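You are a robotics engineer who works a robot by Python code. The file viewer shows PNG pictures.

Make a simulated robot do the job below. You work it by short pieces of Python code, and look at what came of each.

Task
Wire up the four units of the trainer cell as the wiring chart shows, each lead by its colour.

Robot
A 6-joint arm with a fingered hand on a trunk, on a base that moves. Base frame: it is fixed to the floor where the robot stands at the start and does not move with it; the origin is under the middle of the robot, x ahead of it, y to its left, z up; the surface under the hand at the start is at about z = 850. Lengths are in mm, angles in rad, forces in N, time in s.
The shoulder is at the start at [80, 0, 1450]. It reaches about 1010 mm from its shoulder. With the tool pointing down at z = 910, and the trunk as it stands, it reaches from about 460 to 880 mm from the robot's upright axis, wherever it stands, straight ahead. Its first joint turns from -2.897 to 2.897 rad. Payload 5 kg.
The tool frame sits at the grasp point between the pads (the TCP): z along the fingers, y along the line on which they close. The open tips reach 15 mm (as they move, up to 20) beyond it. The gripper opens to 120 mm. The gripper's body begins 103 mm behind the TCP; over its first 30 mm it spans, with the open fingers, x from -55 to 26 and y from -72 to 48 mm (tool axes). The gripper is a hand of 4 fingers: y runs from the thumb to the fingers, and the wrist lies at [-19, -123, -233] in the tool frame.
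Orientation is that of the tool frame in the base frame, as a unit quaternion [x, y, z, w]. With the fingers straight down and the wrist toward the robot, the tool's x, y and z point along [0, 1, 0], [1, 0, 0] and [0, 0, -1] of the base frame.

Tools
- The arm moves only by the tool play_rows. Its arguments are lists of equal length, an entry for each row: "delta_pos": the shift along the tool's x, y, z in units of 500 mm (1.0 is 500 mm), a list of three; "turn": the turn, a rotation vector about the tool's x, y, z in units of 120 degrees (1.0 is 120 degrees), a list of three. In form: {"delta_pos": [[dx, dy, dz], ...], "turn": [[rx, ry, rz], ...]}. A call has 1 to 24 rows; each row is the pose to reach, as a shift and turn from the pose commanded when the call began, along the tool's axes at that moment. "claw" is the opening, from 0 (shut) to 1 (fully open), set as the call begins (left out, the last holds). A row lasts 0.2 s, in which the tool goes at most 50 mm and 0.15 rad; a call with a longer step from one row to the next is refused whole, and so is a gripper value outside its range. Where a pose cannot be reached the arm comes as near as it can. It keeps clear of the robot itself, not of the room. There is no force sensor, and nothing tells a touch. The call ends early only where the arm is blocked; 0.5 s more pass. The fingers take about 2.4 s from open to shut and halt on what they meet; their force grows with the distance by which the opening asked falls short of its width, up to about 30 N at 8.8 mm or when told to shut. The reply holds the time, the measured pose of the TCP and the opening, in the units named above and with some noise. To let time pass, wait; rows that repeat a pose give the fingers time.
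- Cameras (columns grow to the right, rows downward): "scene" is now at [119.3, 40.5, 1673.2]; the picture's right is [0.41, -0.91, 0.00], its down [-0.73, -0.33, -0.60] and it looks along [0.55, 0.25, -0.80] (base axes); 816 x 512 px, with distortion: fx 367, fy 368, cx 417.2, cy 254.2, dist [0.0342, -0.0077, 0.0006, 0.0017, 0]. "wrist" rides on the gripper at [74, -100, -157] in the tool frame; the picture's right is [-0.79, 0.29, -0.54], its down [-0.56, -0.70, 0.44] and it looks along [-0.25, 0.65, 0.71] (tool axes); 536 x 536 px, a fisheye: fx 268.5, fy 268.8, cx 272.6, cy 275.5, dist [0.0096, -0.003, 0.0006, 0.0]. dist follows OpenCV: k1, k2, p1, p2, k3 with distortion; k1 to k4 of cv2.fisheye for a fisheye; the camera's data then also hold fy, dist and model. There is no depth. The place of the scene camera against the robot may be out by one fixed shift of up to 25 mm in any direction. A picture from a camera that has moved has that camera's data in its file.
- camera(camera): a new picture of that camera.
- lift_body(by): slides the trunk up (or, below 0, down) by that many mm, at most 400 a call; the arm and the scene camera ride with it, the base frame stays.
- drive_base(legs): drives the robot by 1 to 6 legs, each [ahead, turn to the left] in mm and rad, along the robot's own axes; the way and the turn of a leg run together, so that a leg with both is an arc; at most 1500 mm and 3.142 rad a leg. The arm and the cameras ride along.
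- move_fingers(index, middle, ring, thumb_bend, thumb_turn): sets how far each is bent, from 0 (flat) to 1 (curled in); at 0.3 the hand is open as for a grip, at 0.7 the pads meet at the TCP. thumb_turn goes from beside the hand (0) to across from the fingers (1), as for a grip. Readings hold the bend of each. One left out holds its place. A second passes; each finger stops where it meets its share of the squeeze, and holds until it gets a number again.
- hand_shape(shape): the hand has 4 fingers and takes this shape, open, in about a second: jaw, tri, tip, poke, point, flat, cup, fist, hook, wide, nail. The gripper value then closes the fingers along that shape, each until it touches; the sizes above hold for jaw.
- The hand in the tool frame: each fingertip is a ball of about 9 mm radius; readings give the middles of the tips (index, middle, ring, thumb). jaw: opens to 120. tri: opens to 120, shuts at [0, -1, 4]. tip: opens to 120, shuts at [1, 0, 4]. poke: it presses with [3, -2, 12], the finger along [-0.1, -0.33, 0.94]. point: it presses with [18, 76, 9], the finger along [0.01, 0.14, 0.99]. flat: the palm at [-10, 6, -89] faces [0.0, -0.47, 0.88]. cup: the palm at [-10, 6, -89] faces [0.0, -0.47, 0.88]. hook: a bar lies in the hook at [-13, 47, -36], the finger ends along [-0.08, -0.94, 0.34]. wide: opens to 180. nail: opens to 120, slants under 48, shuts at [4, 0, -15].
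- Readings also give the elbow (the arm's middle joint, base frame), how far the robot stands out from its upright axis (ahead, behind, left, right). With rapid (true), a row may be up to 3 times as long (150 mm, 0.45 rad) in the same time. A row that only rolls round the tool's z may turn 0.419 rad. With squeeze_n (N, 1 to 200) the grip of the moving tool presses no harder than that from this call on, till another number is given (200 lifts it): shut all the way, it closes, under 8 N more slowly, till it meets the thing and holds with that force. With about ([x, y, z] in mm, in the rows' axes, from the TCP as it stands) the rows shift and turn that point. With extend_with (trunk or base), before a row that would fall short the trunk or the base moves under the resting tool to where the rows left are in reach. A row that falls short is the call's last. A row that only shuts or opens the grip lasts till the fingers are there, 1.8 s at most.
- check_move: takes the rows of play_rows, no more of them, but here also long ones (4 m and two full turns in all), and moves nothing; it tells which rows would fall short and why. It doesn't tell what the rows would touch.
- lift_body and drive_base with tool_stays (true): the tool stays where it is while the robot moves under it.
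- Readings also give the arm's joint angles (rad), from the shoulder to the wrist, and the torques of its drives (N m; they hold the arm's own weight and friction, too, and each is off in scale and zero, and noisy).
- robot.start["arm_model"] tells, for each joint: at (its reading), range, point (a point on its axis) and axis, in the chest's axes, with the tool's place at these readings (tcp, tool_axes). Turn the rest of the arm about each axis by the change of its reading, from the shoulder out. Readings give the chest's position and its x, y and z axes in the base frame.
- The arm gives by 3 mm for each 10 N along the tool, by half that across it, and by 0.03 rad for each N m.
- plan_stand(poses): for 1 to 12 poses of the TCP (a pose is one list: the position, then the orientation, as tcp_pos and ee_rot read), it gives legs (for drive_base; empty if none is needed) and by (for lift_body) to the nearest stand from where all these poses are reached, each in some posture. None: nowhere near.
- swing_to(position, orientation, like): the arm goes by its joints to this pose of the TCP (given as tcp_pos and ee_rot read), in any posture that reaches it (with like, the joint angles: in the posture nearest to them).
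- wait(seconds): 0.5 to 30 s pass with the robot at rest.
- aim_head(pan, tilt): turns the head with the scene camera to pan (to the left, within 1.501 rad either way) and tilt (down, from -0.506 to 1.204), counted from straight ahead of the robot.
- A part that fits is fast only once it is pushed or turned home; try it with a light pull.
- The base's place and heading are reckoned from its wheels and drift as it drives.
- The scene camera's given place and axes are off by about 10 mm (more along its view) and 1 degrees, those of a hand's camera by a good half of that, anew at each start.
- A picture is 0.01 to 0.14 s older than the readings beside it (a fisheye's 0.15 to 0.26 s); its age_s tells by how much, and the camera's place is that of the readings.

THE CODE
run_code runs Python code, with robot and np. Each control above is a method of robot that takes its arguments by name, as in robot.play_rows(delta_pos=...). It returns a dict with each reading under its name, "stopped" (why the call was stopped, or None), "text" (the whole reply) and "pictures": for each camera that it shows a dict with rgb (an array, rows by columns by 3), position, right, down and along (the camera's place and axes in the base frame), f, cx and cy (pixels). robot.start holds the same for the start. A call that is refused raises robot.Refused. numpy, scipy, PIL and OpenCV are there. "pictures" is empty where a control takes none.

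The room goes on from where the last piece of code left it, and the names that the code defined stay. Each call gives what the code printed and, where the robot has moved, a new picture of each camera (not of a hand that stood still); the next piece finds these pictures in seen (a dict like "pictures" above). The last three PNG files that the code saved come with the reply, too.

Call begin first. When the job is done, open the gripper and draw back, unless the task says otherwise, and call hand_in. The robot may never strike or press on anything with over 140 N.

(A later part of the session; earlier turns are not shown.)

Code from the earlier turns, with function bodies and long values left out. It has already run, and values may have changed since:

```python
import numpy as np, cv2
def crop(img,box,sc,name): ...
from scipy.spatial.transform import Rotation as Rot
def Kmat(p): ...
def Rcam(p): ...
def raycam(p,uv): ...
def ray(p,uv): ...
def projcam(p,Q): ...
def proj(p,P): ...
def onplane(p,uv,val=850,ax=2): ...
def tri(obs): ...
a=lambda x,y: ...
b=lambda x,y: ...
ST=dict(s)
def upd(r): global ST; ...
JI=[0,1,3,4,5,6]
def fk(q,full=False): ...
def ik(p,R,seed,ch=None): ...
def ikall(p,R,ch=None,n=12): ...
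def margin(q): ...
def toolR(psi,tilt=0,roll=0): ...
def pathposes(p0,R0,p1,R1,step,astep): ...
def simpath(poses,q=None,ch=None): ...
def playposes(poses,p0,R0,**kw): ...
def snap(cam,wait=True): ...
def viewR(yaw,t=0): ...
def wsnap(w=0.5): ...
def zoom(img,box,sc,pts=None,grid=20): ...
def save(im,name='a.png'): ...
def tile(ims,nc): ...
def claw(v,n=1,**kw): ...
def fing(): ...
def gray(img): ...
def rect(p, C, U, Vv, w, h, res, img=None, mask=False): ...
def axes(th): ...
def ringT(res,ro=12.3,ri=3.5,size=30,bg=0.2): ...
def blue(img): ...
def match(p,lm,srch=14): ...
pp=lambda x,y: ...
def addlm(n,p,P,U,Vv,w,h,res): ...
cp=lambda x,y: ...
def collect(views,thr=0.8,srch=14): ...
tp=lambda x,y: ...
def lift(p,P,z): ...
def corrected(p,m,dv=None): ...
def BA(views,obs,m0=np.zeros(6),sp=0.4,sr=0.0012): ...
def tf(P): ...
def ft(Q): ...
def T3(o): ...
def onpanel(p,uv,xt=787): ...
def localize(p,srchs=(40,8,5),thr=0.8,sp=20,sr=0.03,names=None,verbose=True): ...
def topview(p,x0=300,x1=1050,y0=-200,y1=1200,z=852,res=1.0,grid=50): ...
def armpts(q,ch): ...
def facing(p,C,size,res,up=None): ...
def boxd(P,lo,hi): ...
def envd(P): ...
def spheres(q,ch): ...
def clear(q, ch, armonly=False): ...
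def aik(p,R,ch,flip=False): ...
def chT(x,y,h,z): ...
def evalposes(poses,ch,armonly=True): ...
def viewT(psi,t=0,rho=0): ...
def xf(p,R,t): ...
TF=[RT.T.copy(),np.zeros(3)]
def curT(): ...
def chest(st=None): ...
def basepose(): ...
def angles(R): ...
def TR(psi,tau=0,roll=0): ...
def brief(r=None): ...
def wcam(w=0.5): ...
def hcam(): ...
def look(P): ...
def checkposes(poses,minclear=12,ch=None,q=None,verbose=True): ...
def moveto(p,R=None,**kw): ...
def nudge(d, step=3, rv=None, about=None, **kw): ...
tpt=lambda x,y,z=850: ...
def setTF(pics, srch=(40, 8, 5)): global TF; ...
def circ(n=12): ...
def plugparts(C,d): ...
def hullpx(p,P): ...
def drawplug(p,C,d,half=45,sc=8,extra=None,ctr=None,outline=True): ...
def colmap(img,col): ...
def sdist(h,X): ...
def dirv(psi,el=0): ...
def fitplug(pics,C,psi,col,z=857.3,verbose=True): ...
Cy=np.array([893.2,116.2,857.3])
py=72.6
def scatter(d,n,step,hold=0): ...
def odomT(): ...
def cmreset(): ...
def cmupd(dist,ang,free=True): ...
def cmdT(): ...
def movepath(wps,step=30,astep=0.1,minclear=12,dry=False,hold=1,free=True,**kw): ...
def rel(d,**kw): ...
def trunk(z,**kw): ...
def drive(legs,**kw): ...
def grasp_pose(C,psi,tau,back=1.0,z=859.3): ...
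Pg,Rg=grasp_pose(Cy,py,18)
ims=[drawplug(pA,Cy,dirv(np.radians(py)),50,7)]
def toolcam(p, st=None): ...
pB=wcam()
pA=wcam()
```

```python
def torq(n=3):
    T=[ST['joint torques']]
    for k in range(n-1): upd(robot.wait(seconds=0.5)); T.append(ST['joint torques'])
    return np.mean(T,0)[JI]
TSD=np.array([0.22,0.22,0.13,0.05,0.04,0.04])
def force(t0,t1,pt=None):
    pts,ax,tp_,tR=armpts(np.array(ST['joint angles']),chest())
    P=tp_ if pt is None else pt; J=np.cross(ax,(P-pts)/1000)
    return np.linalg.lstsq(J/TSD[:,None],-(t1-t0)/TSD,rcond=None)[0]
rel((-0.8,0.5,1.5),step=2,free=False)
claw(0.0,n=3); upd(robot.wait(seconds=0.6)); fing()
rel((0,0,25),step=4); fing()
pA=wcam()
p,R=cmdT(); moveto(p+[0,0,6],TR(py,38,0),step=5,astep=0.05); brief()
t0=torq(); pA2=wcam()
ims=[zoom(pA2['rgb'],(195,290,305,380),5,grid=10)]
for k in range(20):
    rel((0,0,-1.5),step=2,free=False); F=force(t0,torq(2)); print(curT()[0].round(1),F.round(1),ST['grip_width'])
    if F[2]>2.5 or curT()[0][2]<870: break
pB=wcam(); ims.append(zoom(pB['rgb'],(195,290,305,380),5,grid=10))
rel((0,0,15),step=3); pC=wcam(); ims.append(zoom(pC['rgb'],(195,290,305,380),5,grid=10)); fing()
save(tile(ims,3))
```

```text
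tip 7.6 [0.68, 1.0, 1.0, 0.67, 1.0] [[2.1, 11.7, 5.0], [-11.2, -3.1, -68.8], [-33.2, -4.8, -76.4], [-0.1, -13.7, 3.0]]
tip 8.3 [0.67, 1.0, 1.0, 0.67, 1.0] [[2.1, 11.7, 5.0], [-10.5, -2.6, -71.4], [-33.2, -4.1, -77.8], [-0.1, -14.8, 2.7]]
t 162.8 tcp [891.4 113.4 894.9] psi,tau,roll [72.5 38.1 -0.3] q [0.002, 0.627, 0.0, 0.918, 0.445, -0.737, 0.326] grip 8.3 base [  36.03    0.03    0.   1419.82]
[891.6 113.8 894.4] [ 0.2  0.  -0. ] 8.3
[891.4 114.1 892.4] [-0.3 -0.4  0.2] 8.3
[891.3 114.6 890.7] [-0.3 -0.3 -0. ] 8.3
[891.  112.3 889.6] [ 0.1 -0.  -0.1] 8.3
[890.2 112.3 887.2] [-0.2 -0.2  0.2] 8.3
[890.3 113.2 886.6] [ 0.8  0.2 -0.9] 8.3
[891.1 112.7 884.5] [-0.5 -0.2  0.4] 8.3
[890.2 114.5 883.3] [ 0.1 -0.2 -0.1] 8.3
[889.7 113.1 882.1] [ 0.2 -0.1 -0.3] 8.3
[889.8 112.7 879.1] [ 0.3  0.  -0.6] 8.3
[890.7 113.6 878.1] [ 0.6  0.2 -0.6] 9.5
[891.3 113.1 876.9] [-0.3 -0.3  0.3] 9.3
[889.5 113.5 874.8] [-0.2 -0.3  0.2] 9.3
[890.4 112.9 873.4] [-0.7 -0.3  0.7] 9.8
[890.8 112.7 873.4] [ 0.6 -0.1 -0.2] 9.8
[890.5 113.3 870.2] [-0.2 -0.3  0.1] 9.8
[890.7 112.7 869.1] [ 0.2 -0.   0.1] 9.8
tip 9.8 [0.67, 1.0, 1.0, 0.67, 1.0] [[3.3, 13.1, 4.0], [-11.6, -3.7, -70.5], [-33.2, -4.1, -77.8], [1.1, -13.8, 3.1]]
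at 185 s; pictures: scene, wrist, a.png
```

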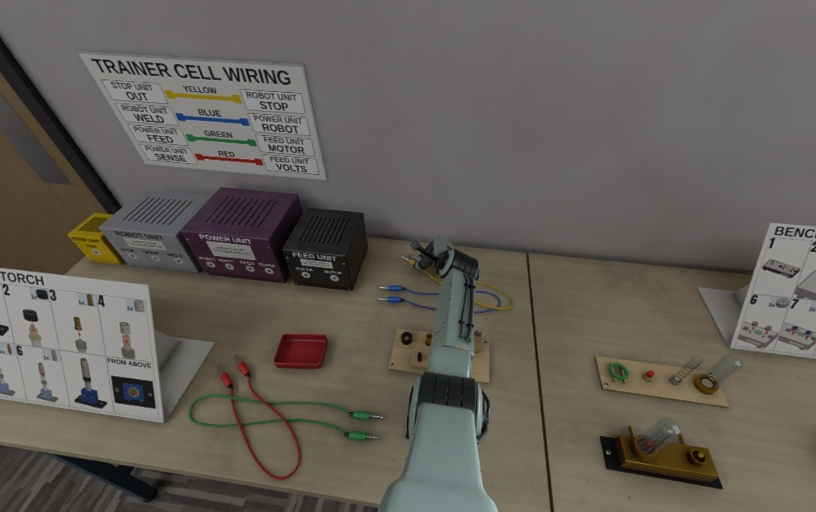

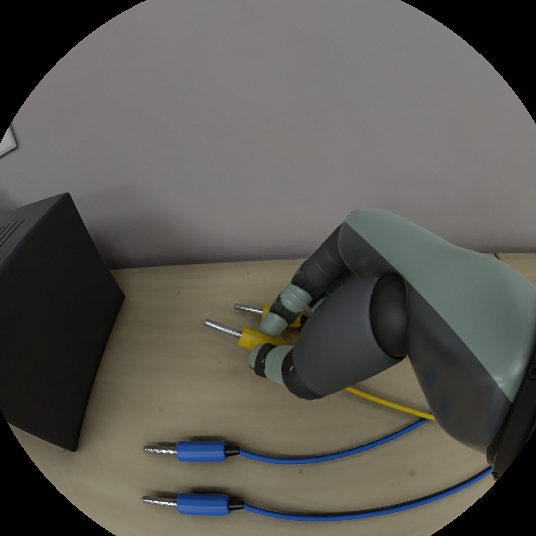

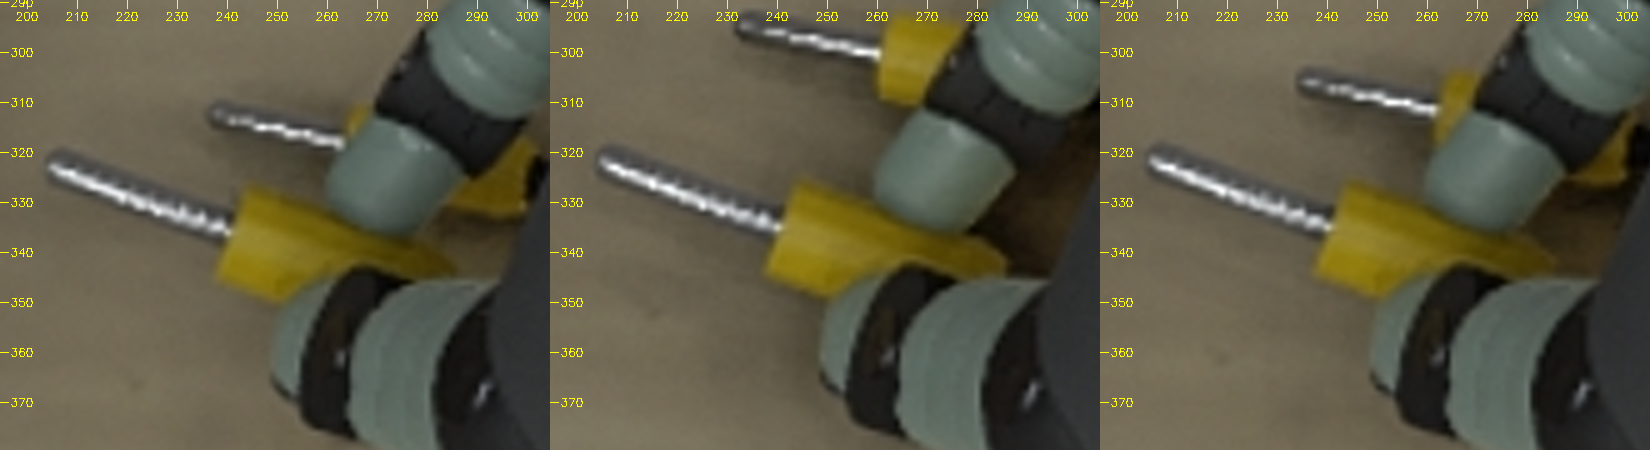

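```python
p,R=cmdT(); moveto([p[0],p[1],890],TR(py,-2,0),step=5,astep=0.05); brief()
t0=torq(); pA2=wcam()
ims=[zoom(pA2['rgb'],(195,290,305,380),5,grid=10)]
for k in range(20):
    rel((0,0,-1.5),step=2,free=False); F=force(t0,torq(2)); print(curT()[0].round(1),F.round(1),ST['grip_width'])
    if F[2]>3 or curT()[0][2]<871: break
pB=wcam(); ims.append(zoom(pB['rgb'],(195,290,305,380),5,grid=10))
rel((0,0,15),step=3); pC=wcam(); ims.append(zoom(pC['rgb'],(195,290,305,380),5,grid=10)); fing()
save(tile(ims,3))
```

```text
t 188.5 tcp [889.6 112.9 890.9] psi,tau,roll [72.4 -2.  -0.2] q [-0.209, 0.846, 0.0, 0.675, -0.398, -0.986, 0.634] grip 9.8 base [  36.32   -0.91    0.   1420.92]
[890.7 113.3 887.8] [-0.2 -0.1  0.1] 9.8
[891.5 114.2 887.1] [-0.5  0.  -0.1] 8.9
[889.7 113.  884.7] [-0.4  0.1  0.2] 8.9
[890.2 113.6 882.2] [-0.4 -0.1  0.2] 8.9
[889.3 113.7 883.4] [-0.1  0.  -0.3] 8.9
[889.3 113.7 882.6] [ 0.5 -0.2 -0.4] 8.9
[888.8 114.6 879. ] [-0.  -0.1 -0.5] 8.9
[889.8 113.8 877.6] [ 0.4 -0.2 -0.8] 8.9
[891.3 113.9 876. ] [-0.2  0.1  0.1] 8.9
[889.7 113.  873.5] [-0.  -0.   0.6] 8.9
[890.5 113.8 874.4] [ 0.1 -0.2  0.6] 8.9
[891.9 113.  872.8] [ 0.1 -0.3  0.8] 8.9
[891.1 112.5 870.1] [-0.1 -0.1  1.5] 8.9
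tip 8.9 [0.67, 1.0, 1.0, 0.67, 1.0] [[3.3, 13.1, 4.0], [-11.6, -3.7, -70.5], [-33.2, -4.1, -77.8], [0.9, -14.3, 4.0]]
at 206 s; pictures: scene, wrist, a.png
```

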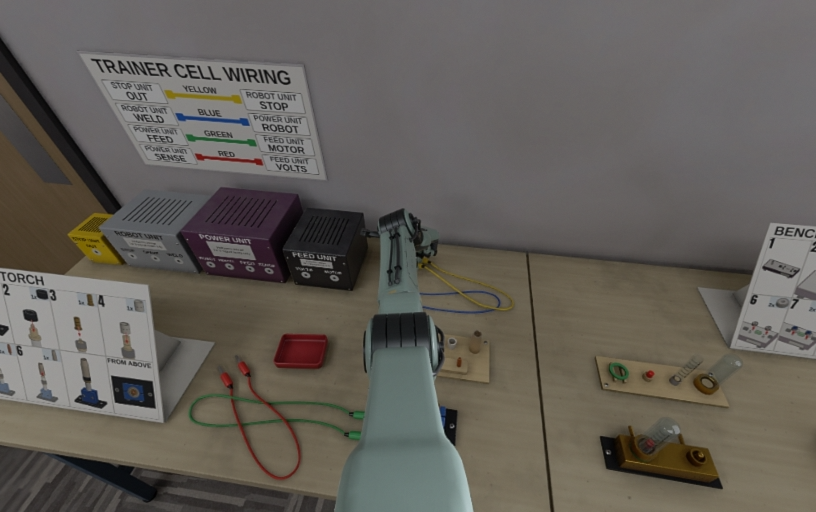

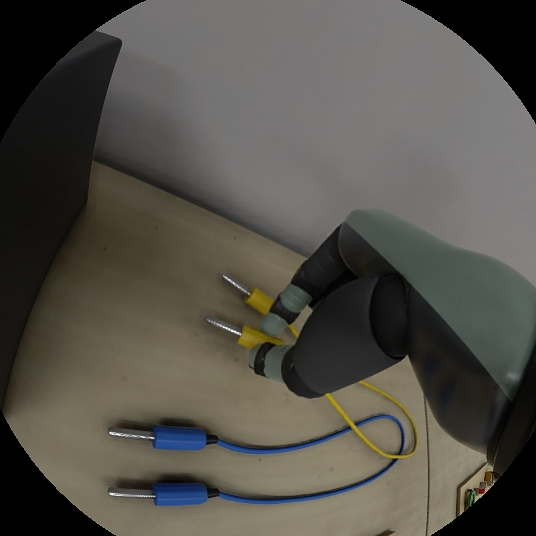

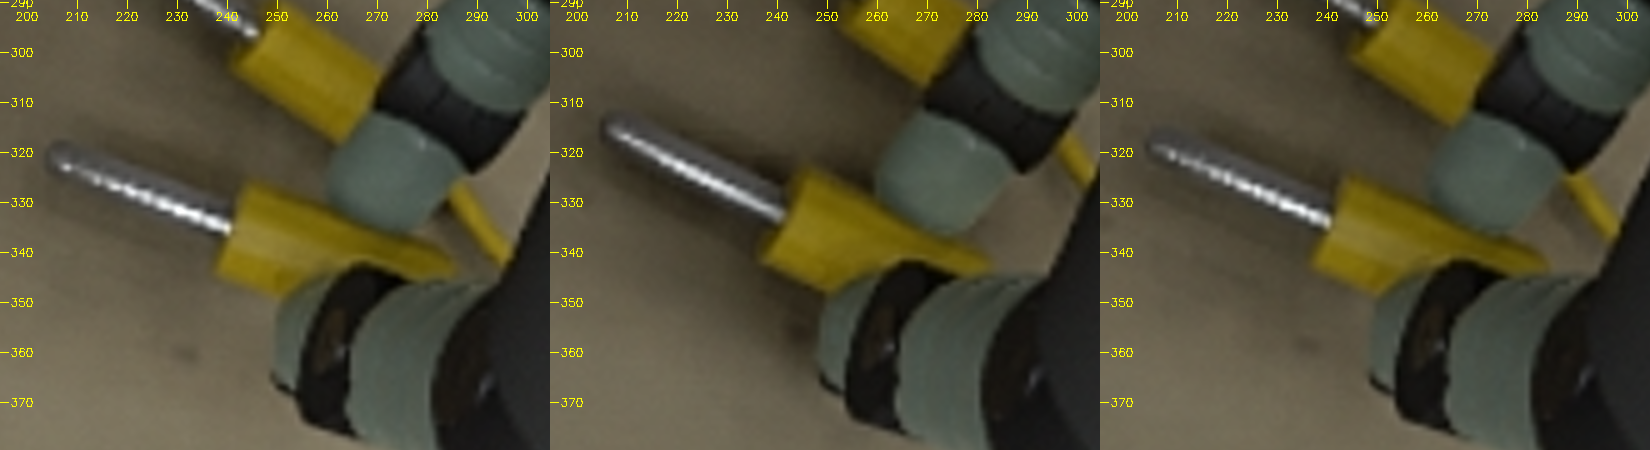

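```python
wp=[((890,100,950),TR(80,10,0)),((890,60,1100),TR(90,15,-15)),((885,50,1250),TR(90,15,-45))]
if movepath(wp,step=20,astep=0.06,dry=True): movepath(wp,step=20,astep=0.06)
brief(); fing(); look((890,60,1000))
```

```text
check ok (63.4, 'table', 'hand10') margin 0.51 jump 0.10 [ 0.05  0.59  0.    1.77  0.33 -0.94 -0.05]
t 211.3 tcp [ 886.    53.2 1247.5] psi,tau,roll [ 90.   15.1 -44.9] q [0.051, 0.597, 0.0, 1.761, 0.325, -0.939, -0.042] grip 7.9 base [  36.53   -0.83    0.   1420.92]
tip 7.9 [0.67, 1.0, 1.0, 0.67, 1.0] [[3.3, 13.1, 4.0], [-11.6, -3.7, -70.5], [-33.2, -4.1, -77.8], [1.0, -14.3, 3.0]]
at 212 s; pictures: scene, wrist
```

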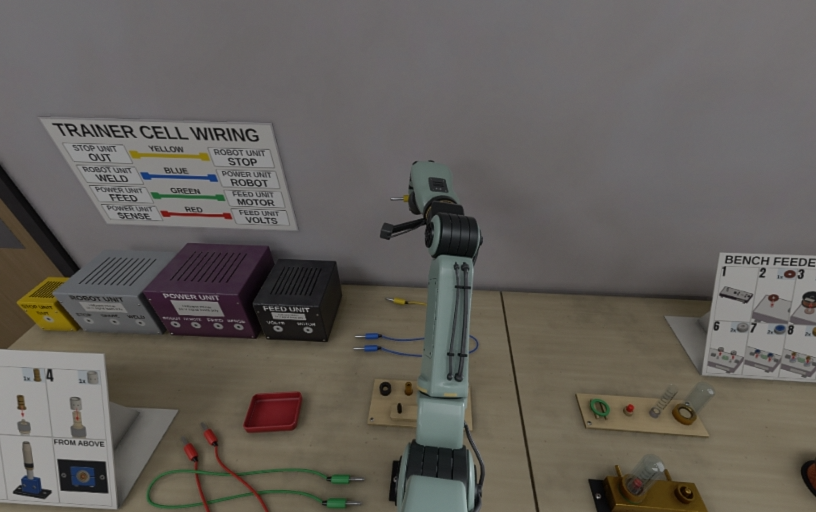

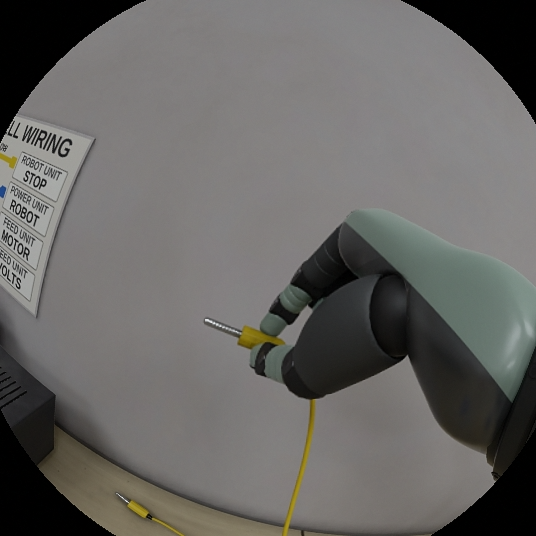

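```python
trunk(1555); brief()
wp=[((905,80,1450),TR(90,15,-55)),((915,100,1560),TR(90,15,-70))]
if movepath(wp,step=10,astep=0.05,dry=True): movepath(wp,step=10,astep=0.05)
brief(); look((900,100,1200)); upd(robot.wait(seconds=1))
```

```text
t 215.4 tcp [ 885.4   52.6 1381.9] psi,tau,roll [ 90.   15.1 -44.7] q [0.051, 0.595, 0.0, 1.761, 0.325, -0.939, -0.042] grip 7.3 base [  37.08   -0.63    0.   1553.62]
check ok (105.3, 'wall', 'hand10') margin 0.80 jump 0.02 [-0.04  0.75  0.    1.71  0.31 -0.6  -0.11]
t 220.0 tcp [ 915.   100.1 1560.3] psi,tau,roll [ 90.5  14.3 -70.3] q [-0.04, 0.745, 0.0, 1.71, 0.312, -0.592, -0.119] grip 7.2 base [  37.08   -0.63    0.   1553.62]
at 222 s; pictures: scene, wrist
```

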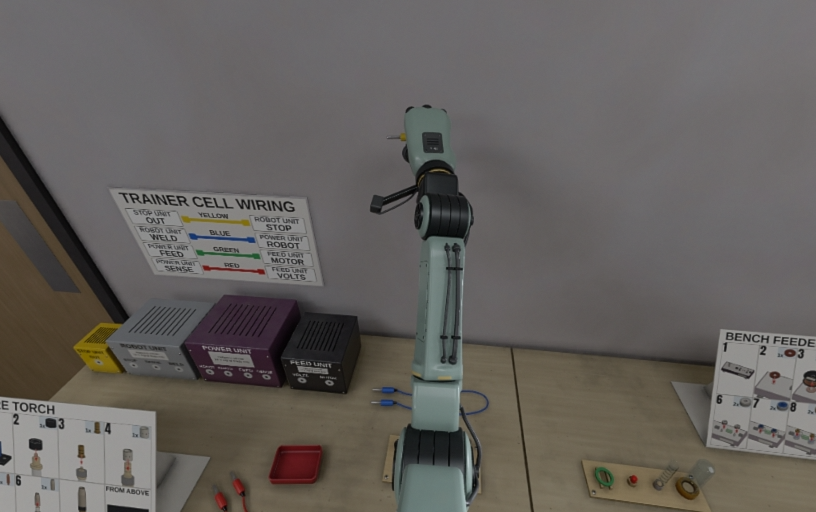

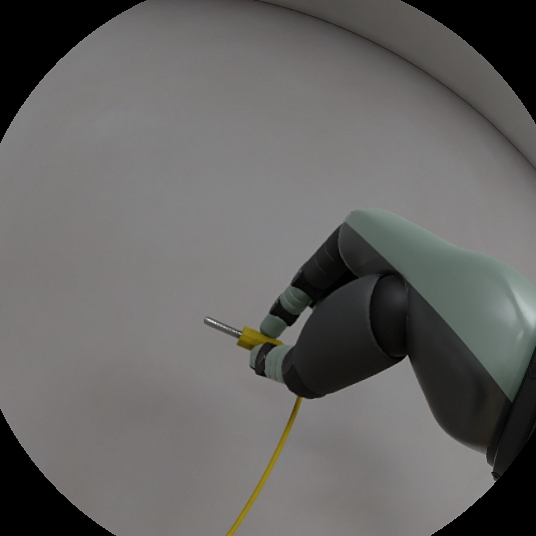

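```python
pD=wcam(); fing()
wp=[((870,110,1680),TR(90,15,-80))]
movepath(wp,step=10,astep=0.05); upd(robot.wait(seconds=3)); brief(); fing()
pE=wcam()
save(tile([zoom(p['rgb'],(195,290,305,380),5,grid=10) for p in (pC,pD,pE)],3))
```

```text
tip 7.1 [0.67, 1.0, 1.0, 0.67, 1.0] [[1.9, 10.6, 5.3], [-11.6, -3.7, -70.5], [-33.2, -4.1, -77.8], [1.0, -14.3, 3.0]]
t 231.9 tcp [ 868.5  111.4 1680.9] psi,tau,roll [ 89.4  15.3 -80.2] q [-0.066, 0.84, 0.0, 1.84, 0.25, -0.634, -0.077] grip 7.0 base [  37.09   -0.53    0.   1553.62]
tip 7.0 [0.68, 1.0, 1.0, 0.67, 1.0] [[1.9, 10.6, 5.3], [-11.6, -3.7, -70.5], [-33.2, -4.1, -77.8], [1.0, -14.3, 3.0]]
at 232 s; pictures: scene, wrist, a.png
```

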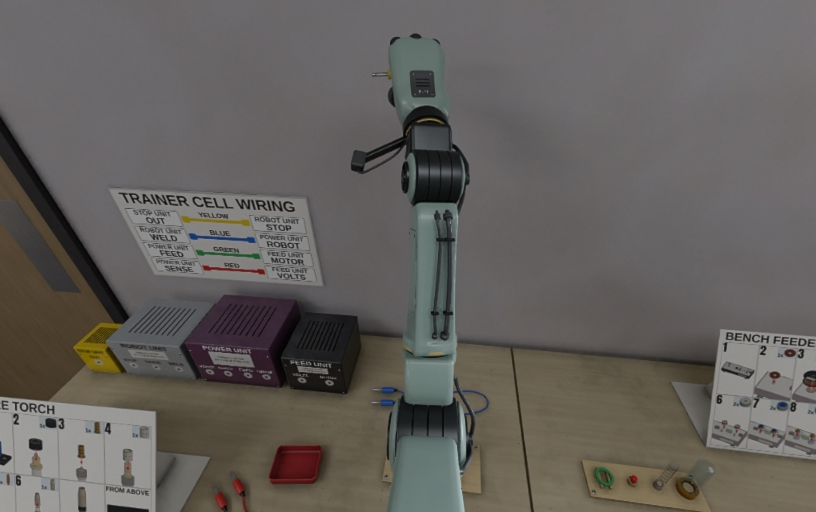

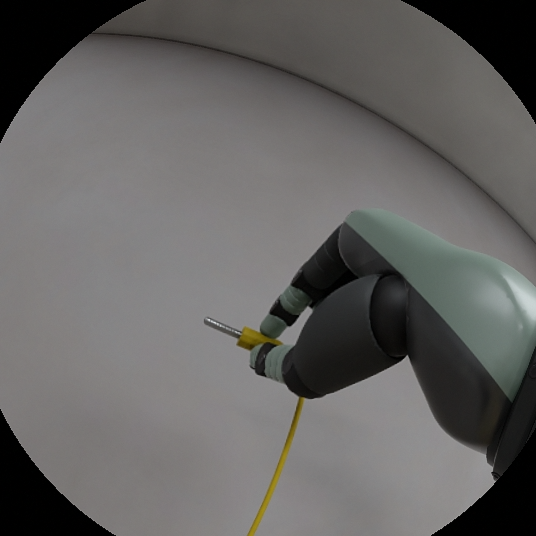

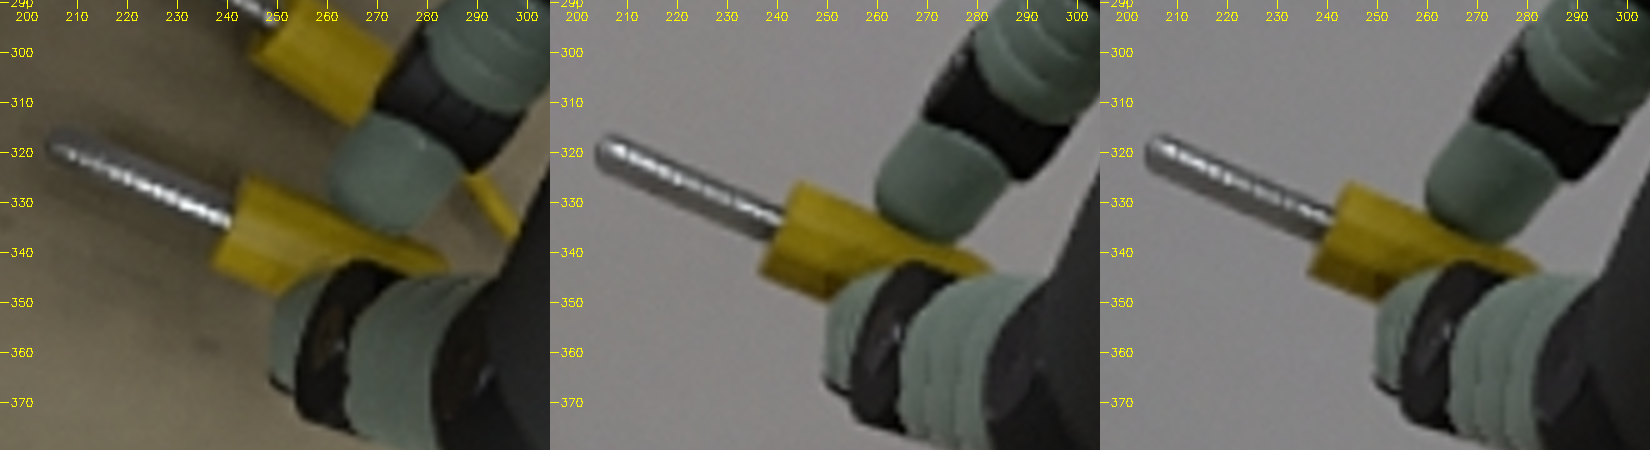

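```python
for k in range(10):
    upd(robot.wait(seconds=2)); print(ST['clock'],ST['grip_width'],ST['bend'],ST['fingertips'][0],ST['fingertips'][3])
    if ST['grip_width']<6: break
pF=wcam()
save(tile([zoom(p['rgb'],(195,290,305,380),5,grid=10) for p in (pD,pE,pF)],3))
```

```text
234.5 7.0 [0.68, 1.0, 1.0, 0.67, 1.0] [1.9, 10.6, 5.3] [1.0, -14.3, 3.0]
236.5 7.0 [0.68, 1.0, 1.0, 0.67, 1.0] [1.9, 10.6, 5.3] [1.0, -14.3, 3.0]
238.5 7.0 [0.68, 1.0, 1.0, 0.67, 1.0] [1.9, 10.6, 5.3] [1.0, -14.3, 3.0]
240.5 7.0 [0.68, 1.0, 1.0, 0.67, 1.0] [1.9, 10.6, 5.3] [1.0, -14.3, 3.0]
242.5 7.0 [0.68, 1.0, 1.0, 0.67, 1.0] [1.9, 10.6, 5.3] [1.0, -14.3, 3.0]
244.5 0.6 [0.7, 0.95, 0.97, 0.7, 1.0] [3.5, 7.8, 5.2] [-0.9, -9.9, 3.0]
at 245 s; pictures: scene, wrist, a.png
```

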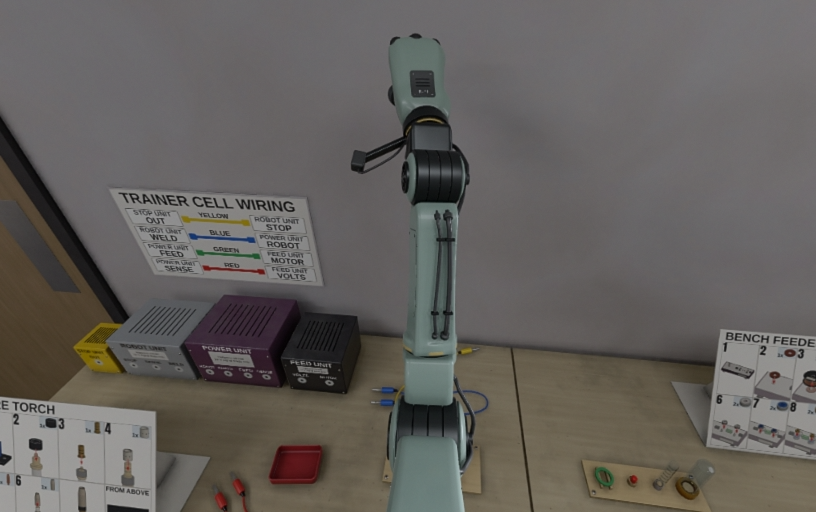

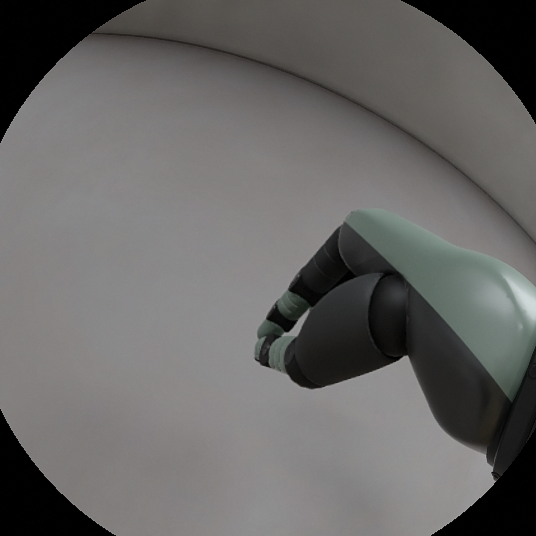

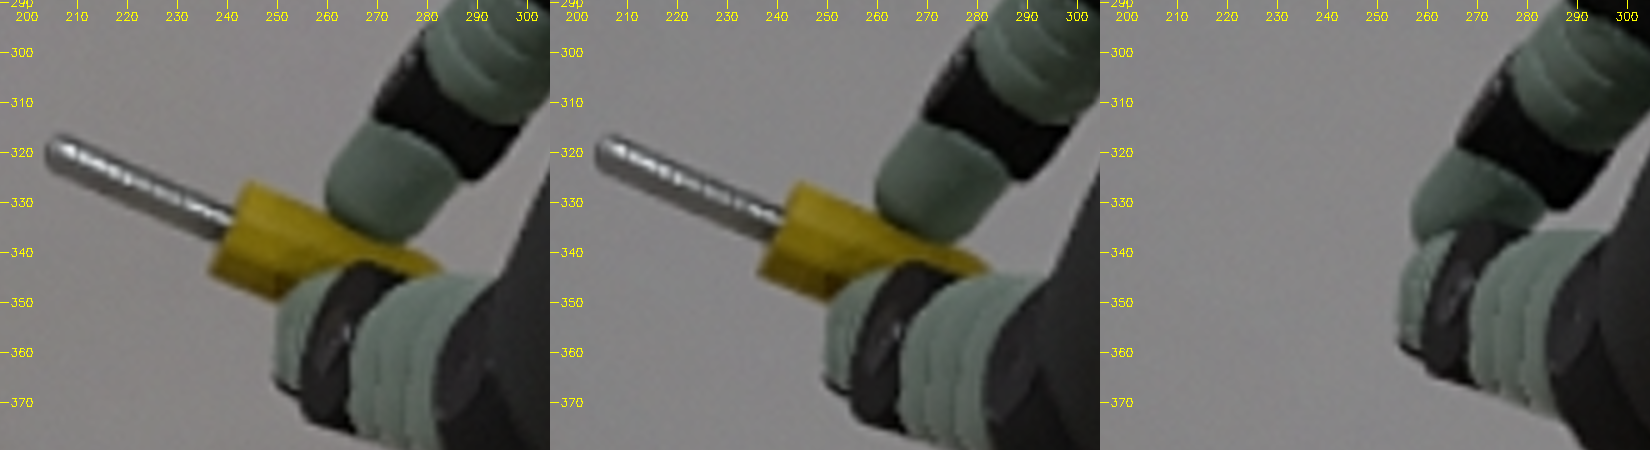

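```python
claw(0.2)
movepath([((760,0,1300),TR(90,10,-30)),((720,-30,1080),TR(90,0,0))],step=40); brief()
pA=wcam()
moveto((640,-300,1200),TR(70,0,0),step=40); look((800,100,850))
h=hcam(); hl=localize(h,(10,5),thr=0.7)
save(tile([topview(pA,420,1030,-250,330,854,0.75),topview(hl,420,1030,-250,330,854,0.75)],2))
save(zoom(pA['rgb'],(0,100,400,500),3),'b.png')
```

```text
t 250.1 tcp [ 722.2  -28.5 1076.3] psi,tau,roll [89.9  0.1  0.1] q [0.099, 0.33, 0.0, 1.738, 0.061, -1.429, -0.084] grip 21.5 base [  36.97   -0.71    0.   1553.62]
loc n 38 med 0.05 out 0 d [ 0.932 -2.248 -0.317 -0.941 -0.842 -1.307] sd [0.6 0.5 0.9 0.5 0.7 0.4]
at 254 s; pictures: scene, wrist, a.png, b.png
```

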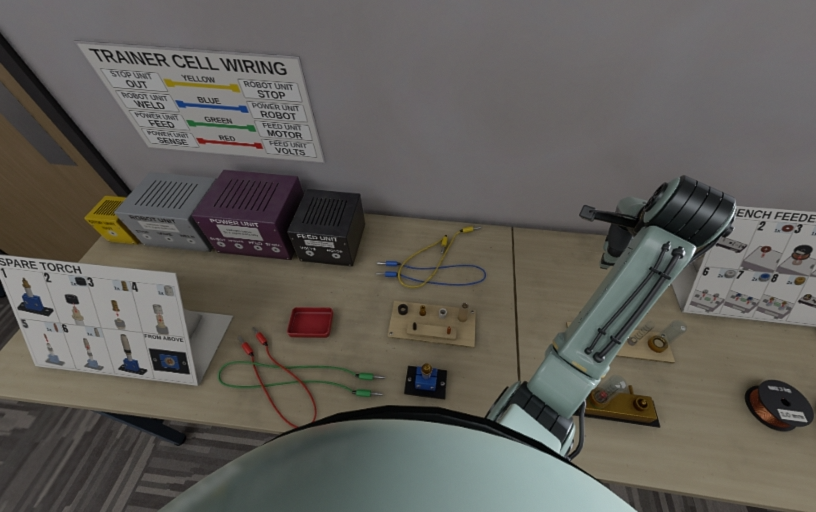

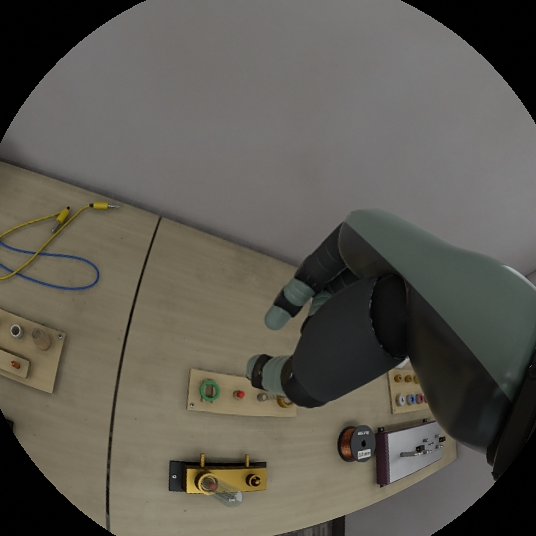

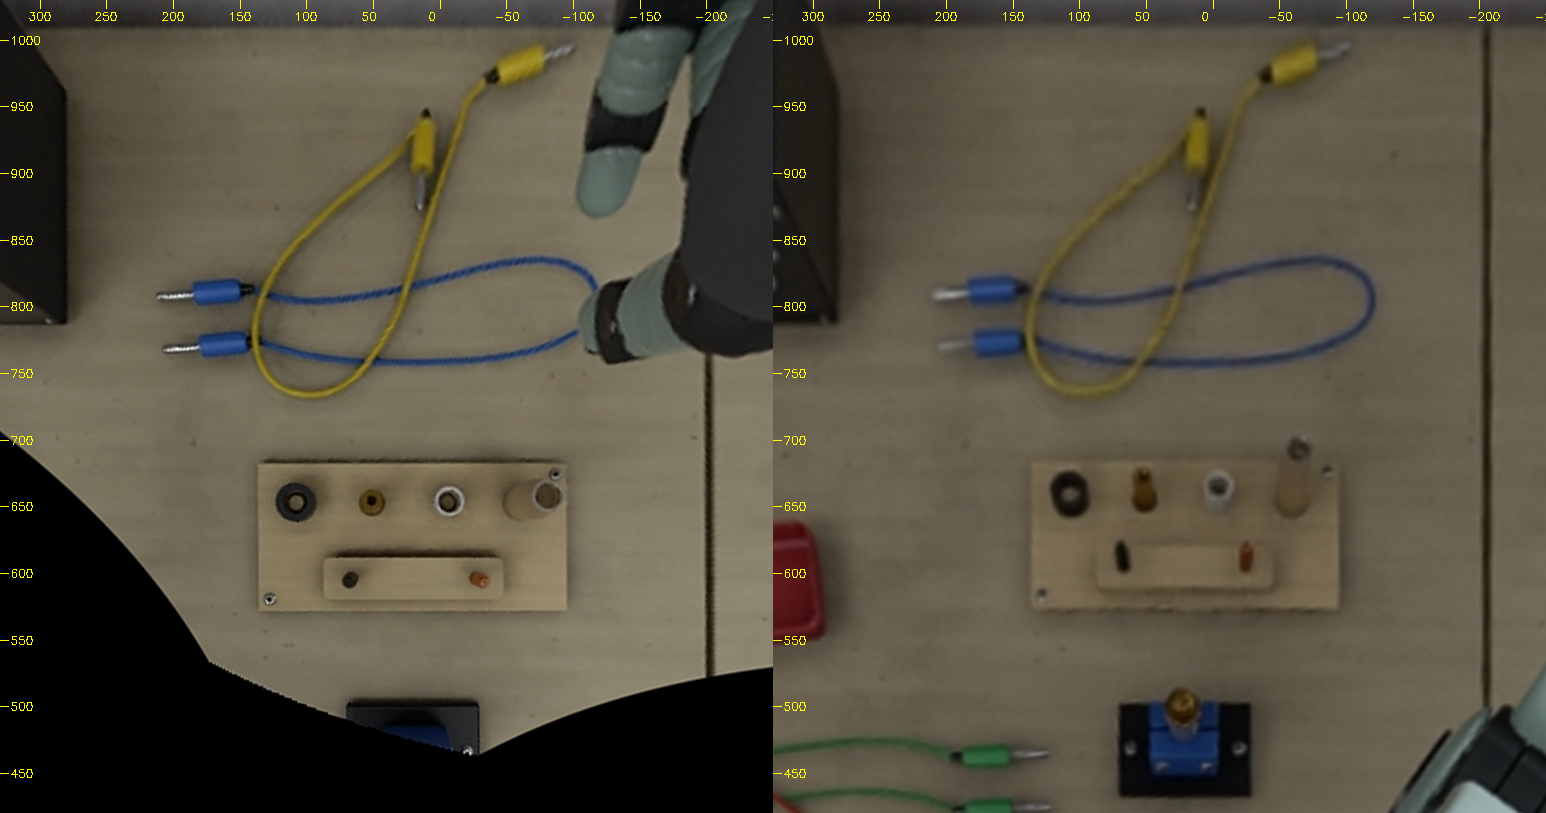

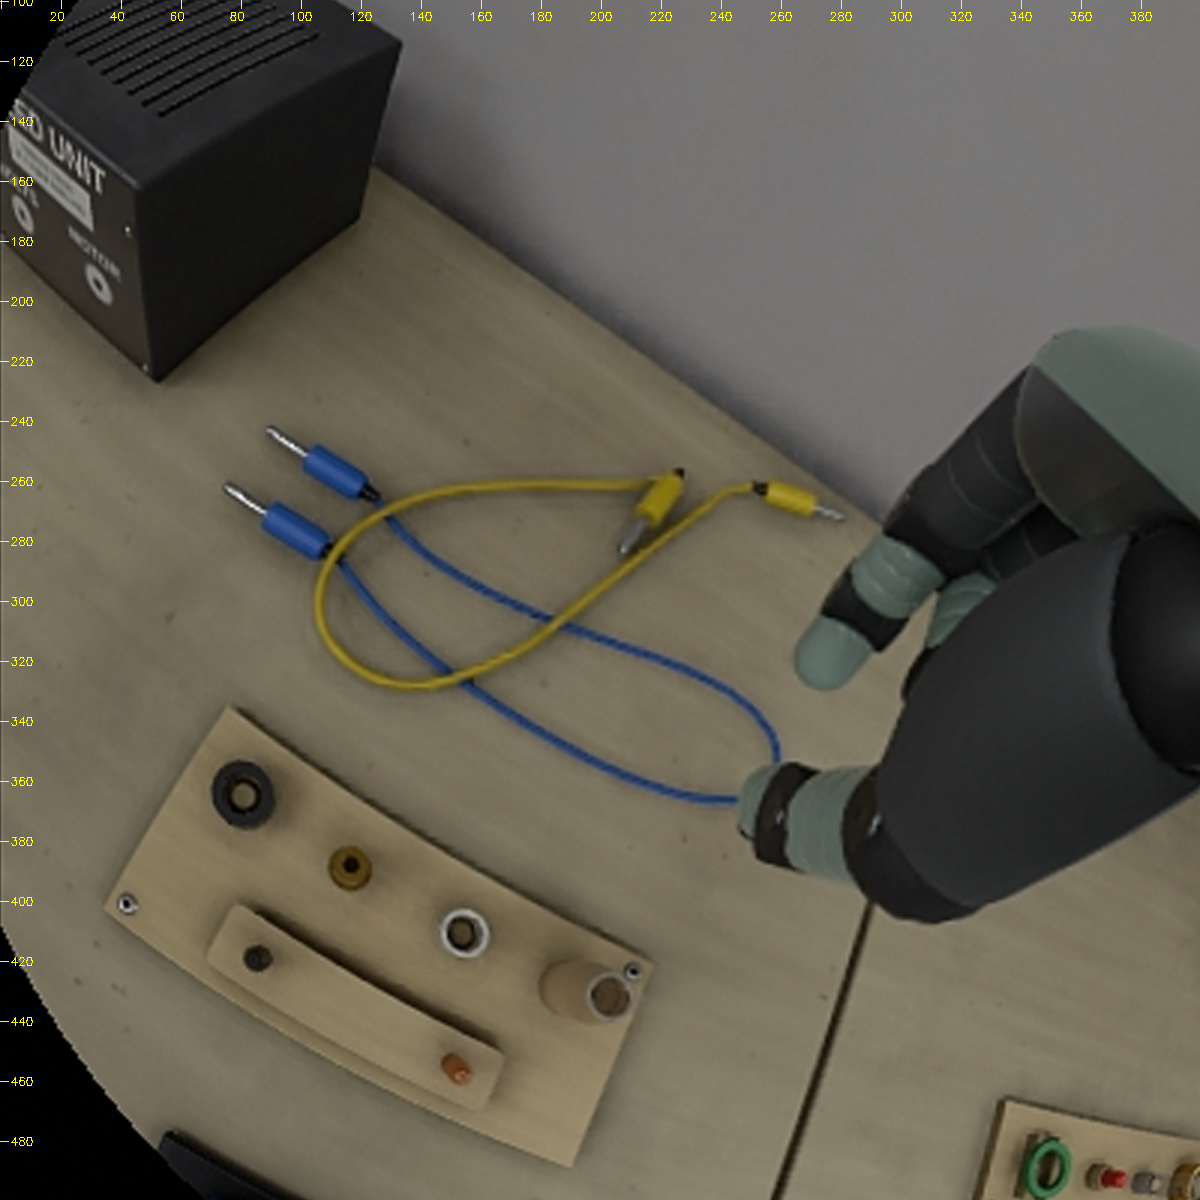

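```python
ZP=857.8
Cb,pb=fitplug([pA],(770,165),93,'b',z=ZP)
Cb1,pb1=fitplug([pA],(810,168),93,'b',z=ZP)
moveto((720,0,1150),TR(90,10,0),step=40)
trunk(1470)
Pg,Rg=grasp_pose(Cb,pb,12,z=860.3)
moveto(Pg+[0,-25,50],Rg,step=25); pA=wcam()
Cb,pb=fitplug([pA],Cb,pb,'b',z=ZP); brief()
save(drawplug(pA,Cb,dirv(np.radians(pb)),50,8))
```

```text
plug b [770.2 160.7  95.5] rms 0.09
plug b [809.  164.9  95.2] rms 0.09
plug b [770.8 159.2  95.4] rms 0.12
t 261.5 tcp [768.8 133.1 913.8] psi,tau,roll [95.4 12.3  0. ] q [-0.099, 0.412, 0.0, 1.346, 0.187, -1.105, 0.049] grip 21.5 base [  36.18   -0.74    0.   1469.82]
at 262 s; pictures: scene, wrist, a.png
```

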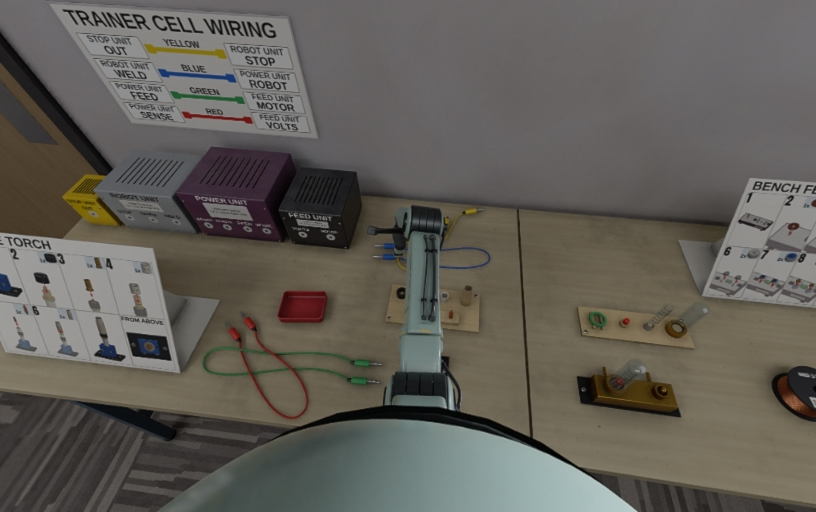

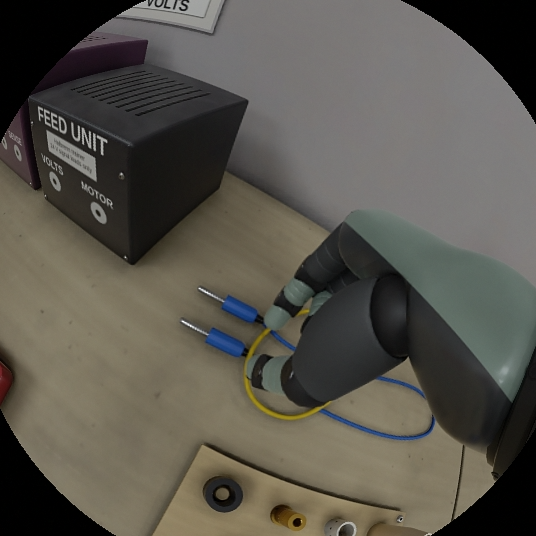

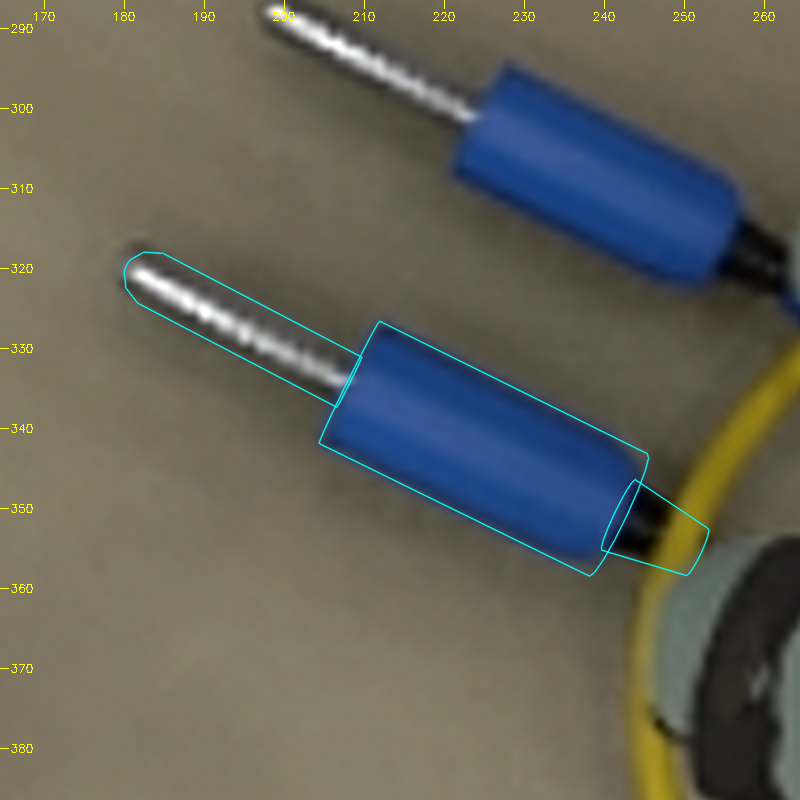

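```python
claw(0.19)
def descend(Pg,Rg,thr=1.5,extra=4):
    moveto(Pg+[0,0,20],Rg,step=8); moveto(Pg+[0,0,6],Rg,step=4); t0=torq(3)
    moveto(Pg+[0,0,2],Rg,step=2)
    for k in range(2+extra):
        F=force(t0,torq(2)); print('  z',curT()[0].round(1),'F',F.round(1))
        if F[2]>thr: break
        rel((0,0,-1),step=2,free=False)
    return t0
Pg,Rg=grasp_pose(Cb,pb,12,z=860.3); print(Pg)
t0=descend(Pg,Rg); fing()
Z5=lambda p:zoom(p['rgb'],(195,290,305,385),5,grid=10)
ims=[Z5(wcam())]
for sq in [2,4,8,12,20]:
    claw(0,n=3,squeeze_n=sq); upd(robot.wait(seconds=1.5)); print(sq,end=' ');fing(); print('   F',force(t0,torq(2)).round(1),curT()[0].round(1)); ims.append(Z5(wcam(0)))
save(tile(ims,3))
```

```text
[770.996 156.688 864.263]
  z [770.5 157.7 867.2] F [-0.5 -0.1  0.9]
  z [770.6 157.1 865.6] F [-0.7 -0.5  1.8]
tip 21.5 [0.61, 0.93, 0.95, 0.63, 1.0] [[0.8, 20.7, 4.6], [-12.5, -4.4, -55.7], [-33.3, -7.6, -65.4], [-0.3, -22.4, 4.2]]
2 tip 6.4 [0.65, 0.96, 0.97, 0.66, 1.0] [[1.9, 13.3, 6.2], [-12.5, -4.5, -59.7], [-32.6, -8.0, -68.9], [0.6, -17.7, 4.5]]
   F [-0.5 -0.3  2.9] [770.7 157.2 865.7]
4 tip 9.1 [0.66, 0.98, 0.99, 0.65, 1.0] [[1.7, 11.7, 5.1], [-12.2, -4.6, -64.8], [-33.9, -6.0, -72.9], [-0.5, -17.7, 2.8]]
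   F [-0.4 -0.2  1. ] [770.7 157.2 865.3]
8 tip 7.0 [0.67, 1.0, 1.0, 0.66, 1.0] [[2.2, 11.9, 5.0], [-10.6, -2.4, -68.4], [-33.2, -5.2, -77.8], [1.2, -16.4, 3.9]]
   F [-0.9 -0.5  1.9] [770.6 157.1 865.5]
12 tip 9.0 [0.67, 1.0, 1.0, 0.66, 1.0] [[2.6, 10.5, 4.8], [-10.6, -2.4, -68.4], [-33.2, -5.2, -77.8], [1.2, -16.4, 3.9]]
   F [-0.7 -0.5  1.3] [770.7 157.2 865.2]
20 tip 6.8 [0.67, 1.0, 1.0, 0.66, 1.0] [[2.6, 10.5, 4.8], [-10.3, -3.2, -70.0], [-33.2, -5.2, -77.8], [-0.4, -16.1, 3.7]]
   F [-0.2 -0.4  1.8] [770.6 156.9 865.9]
at 283 s; pictures: scene, wrist, a.png
```

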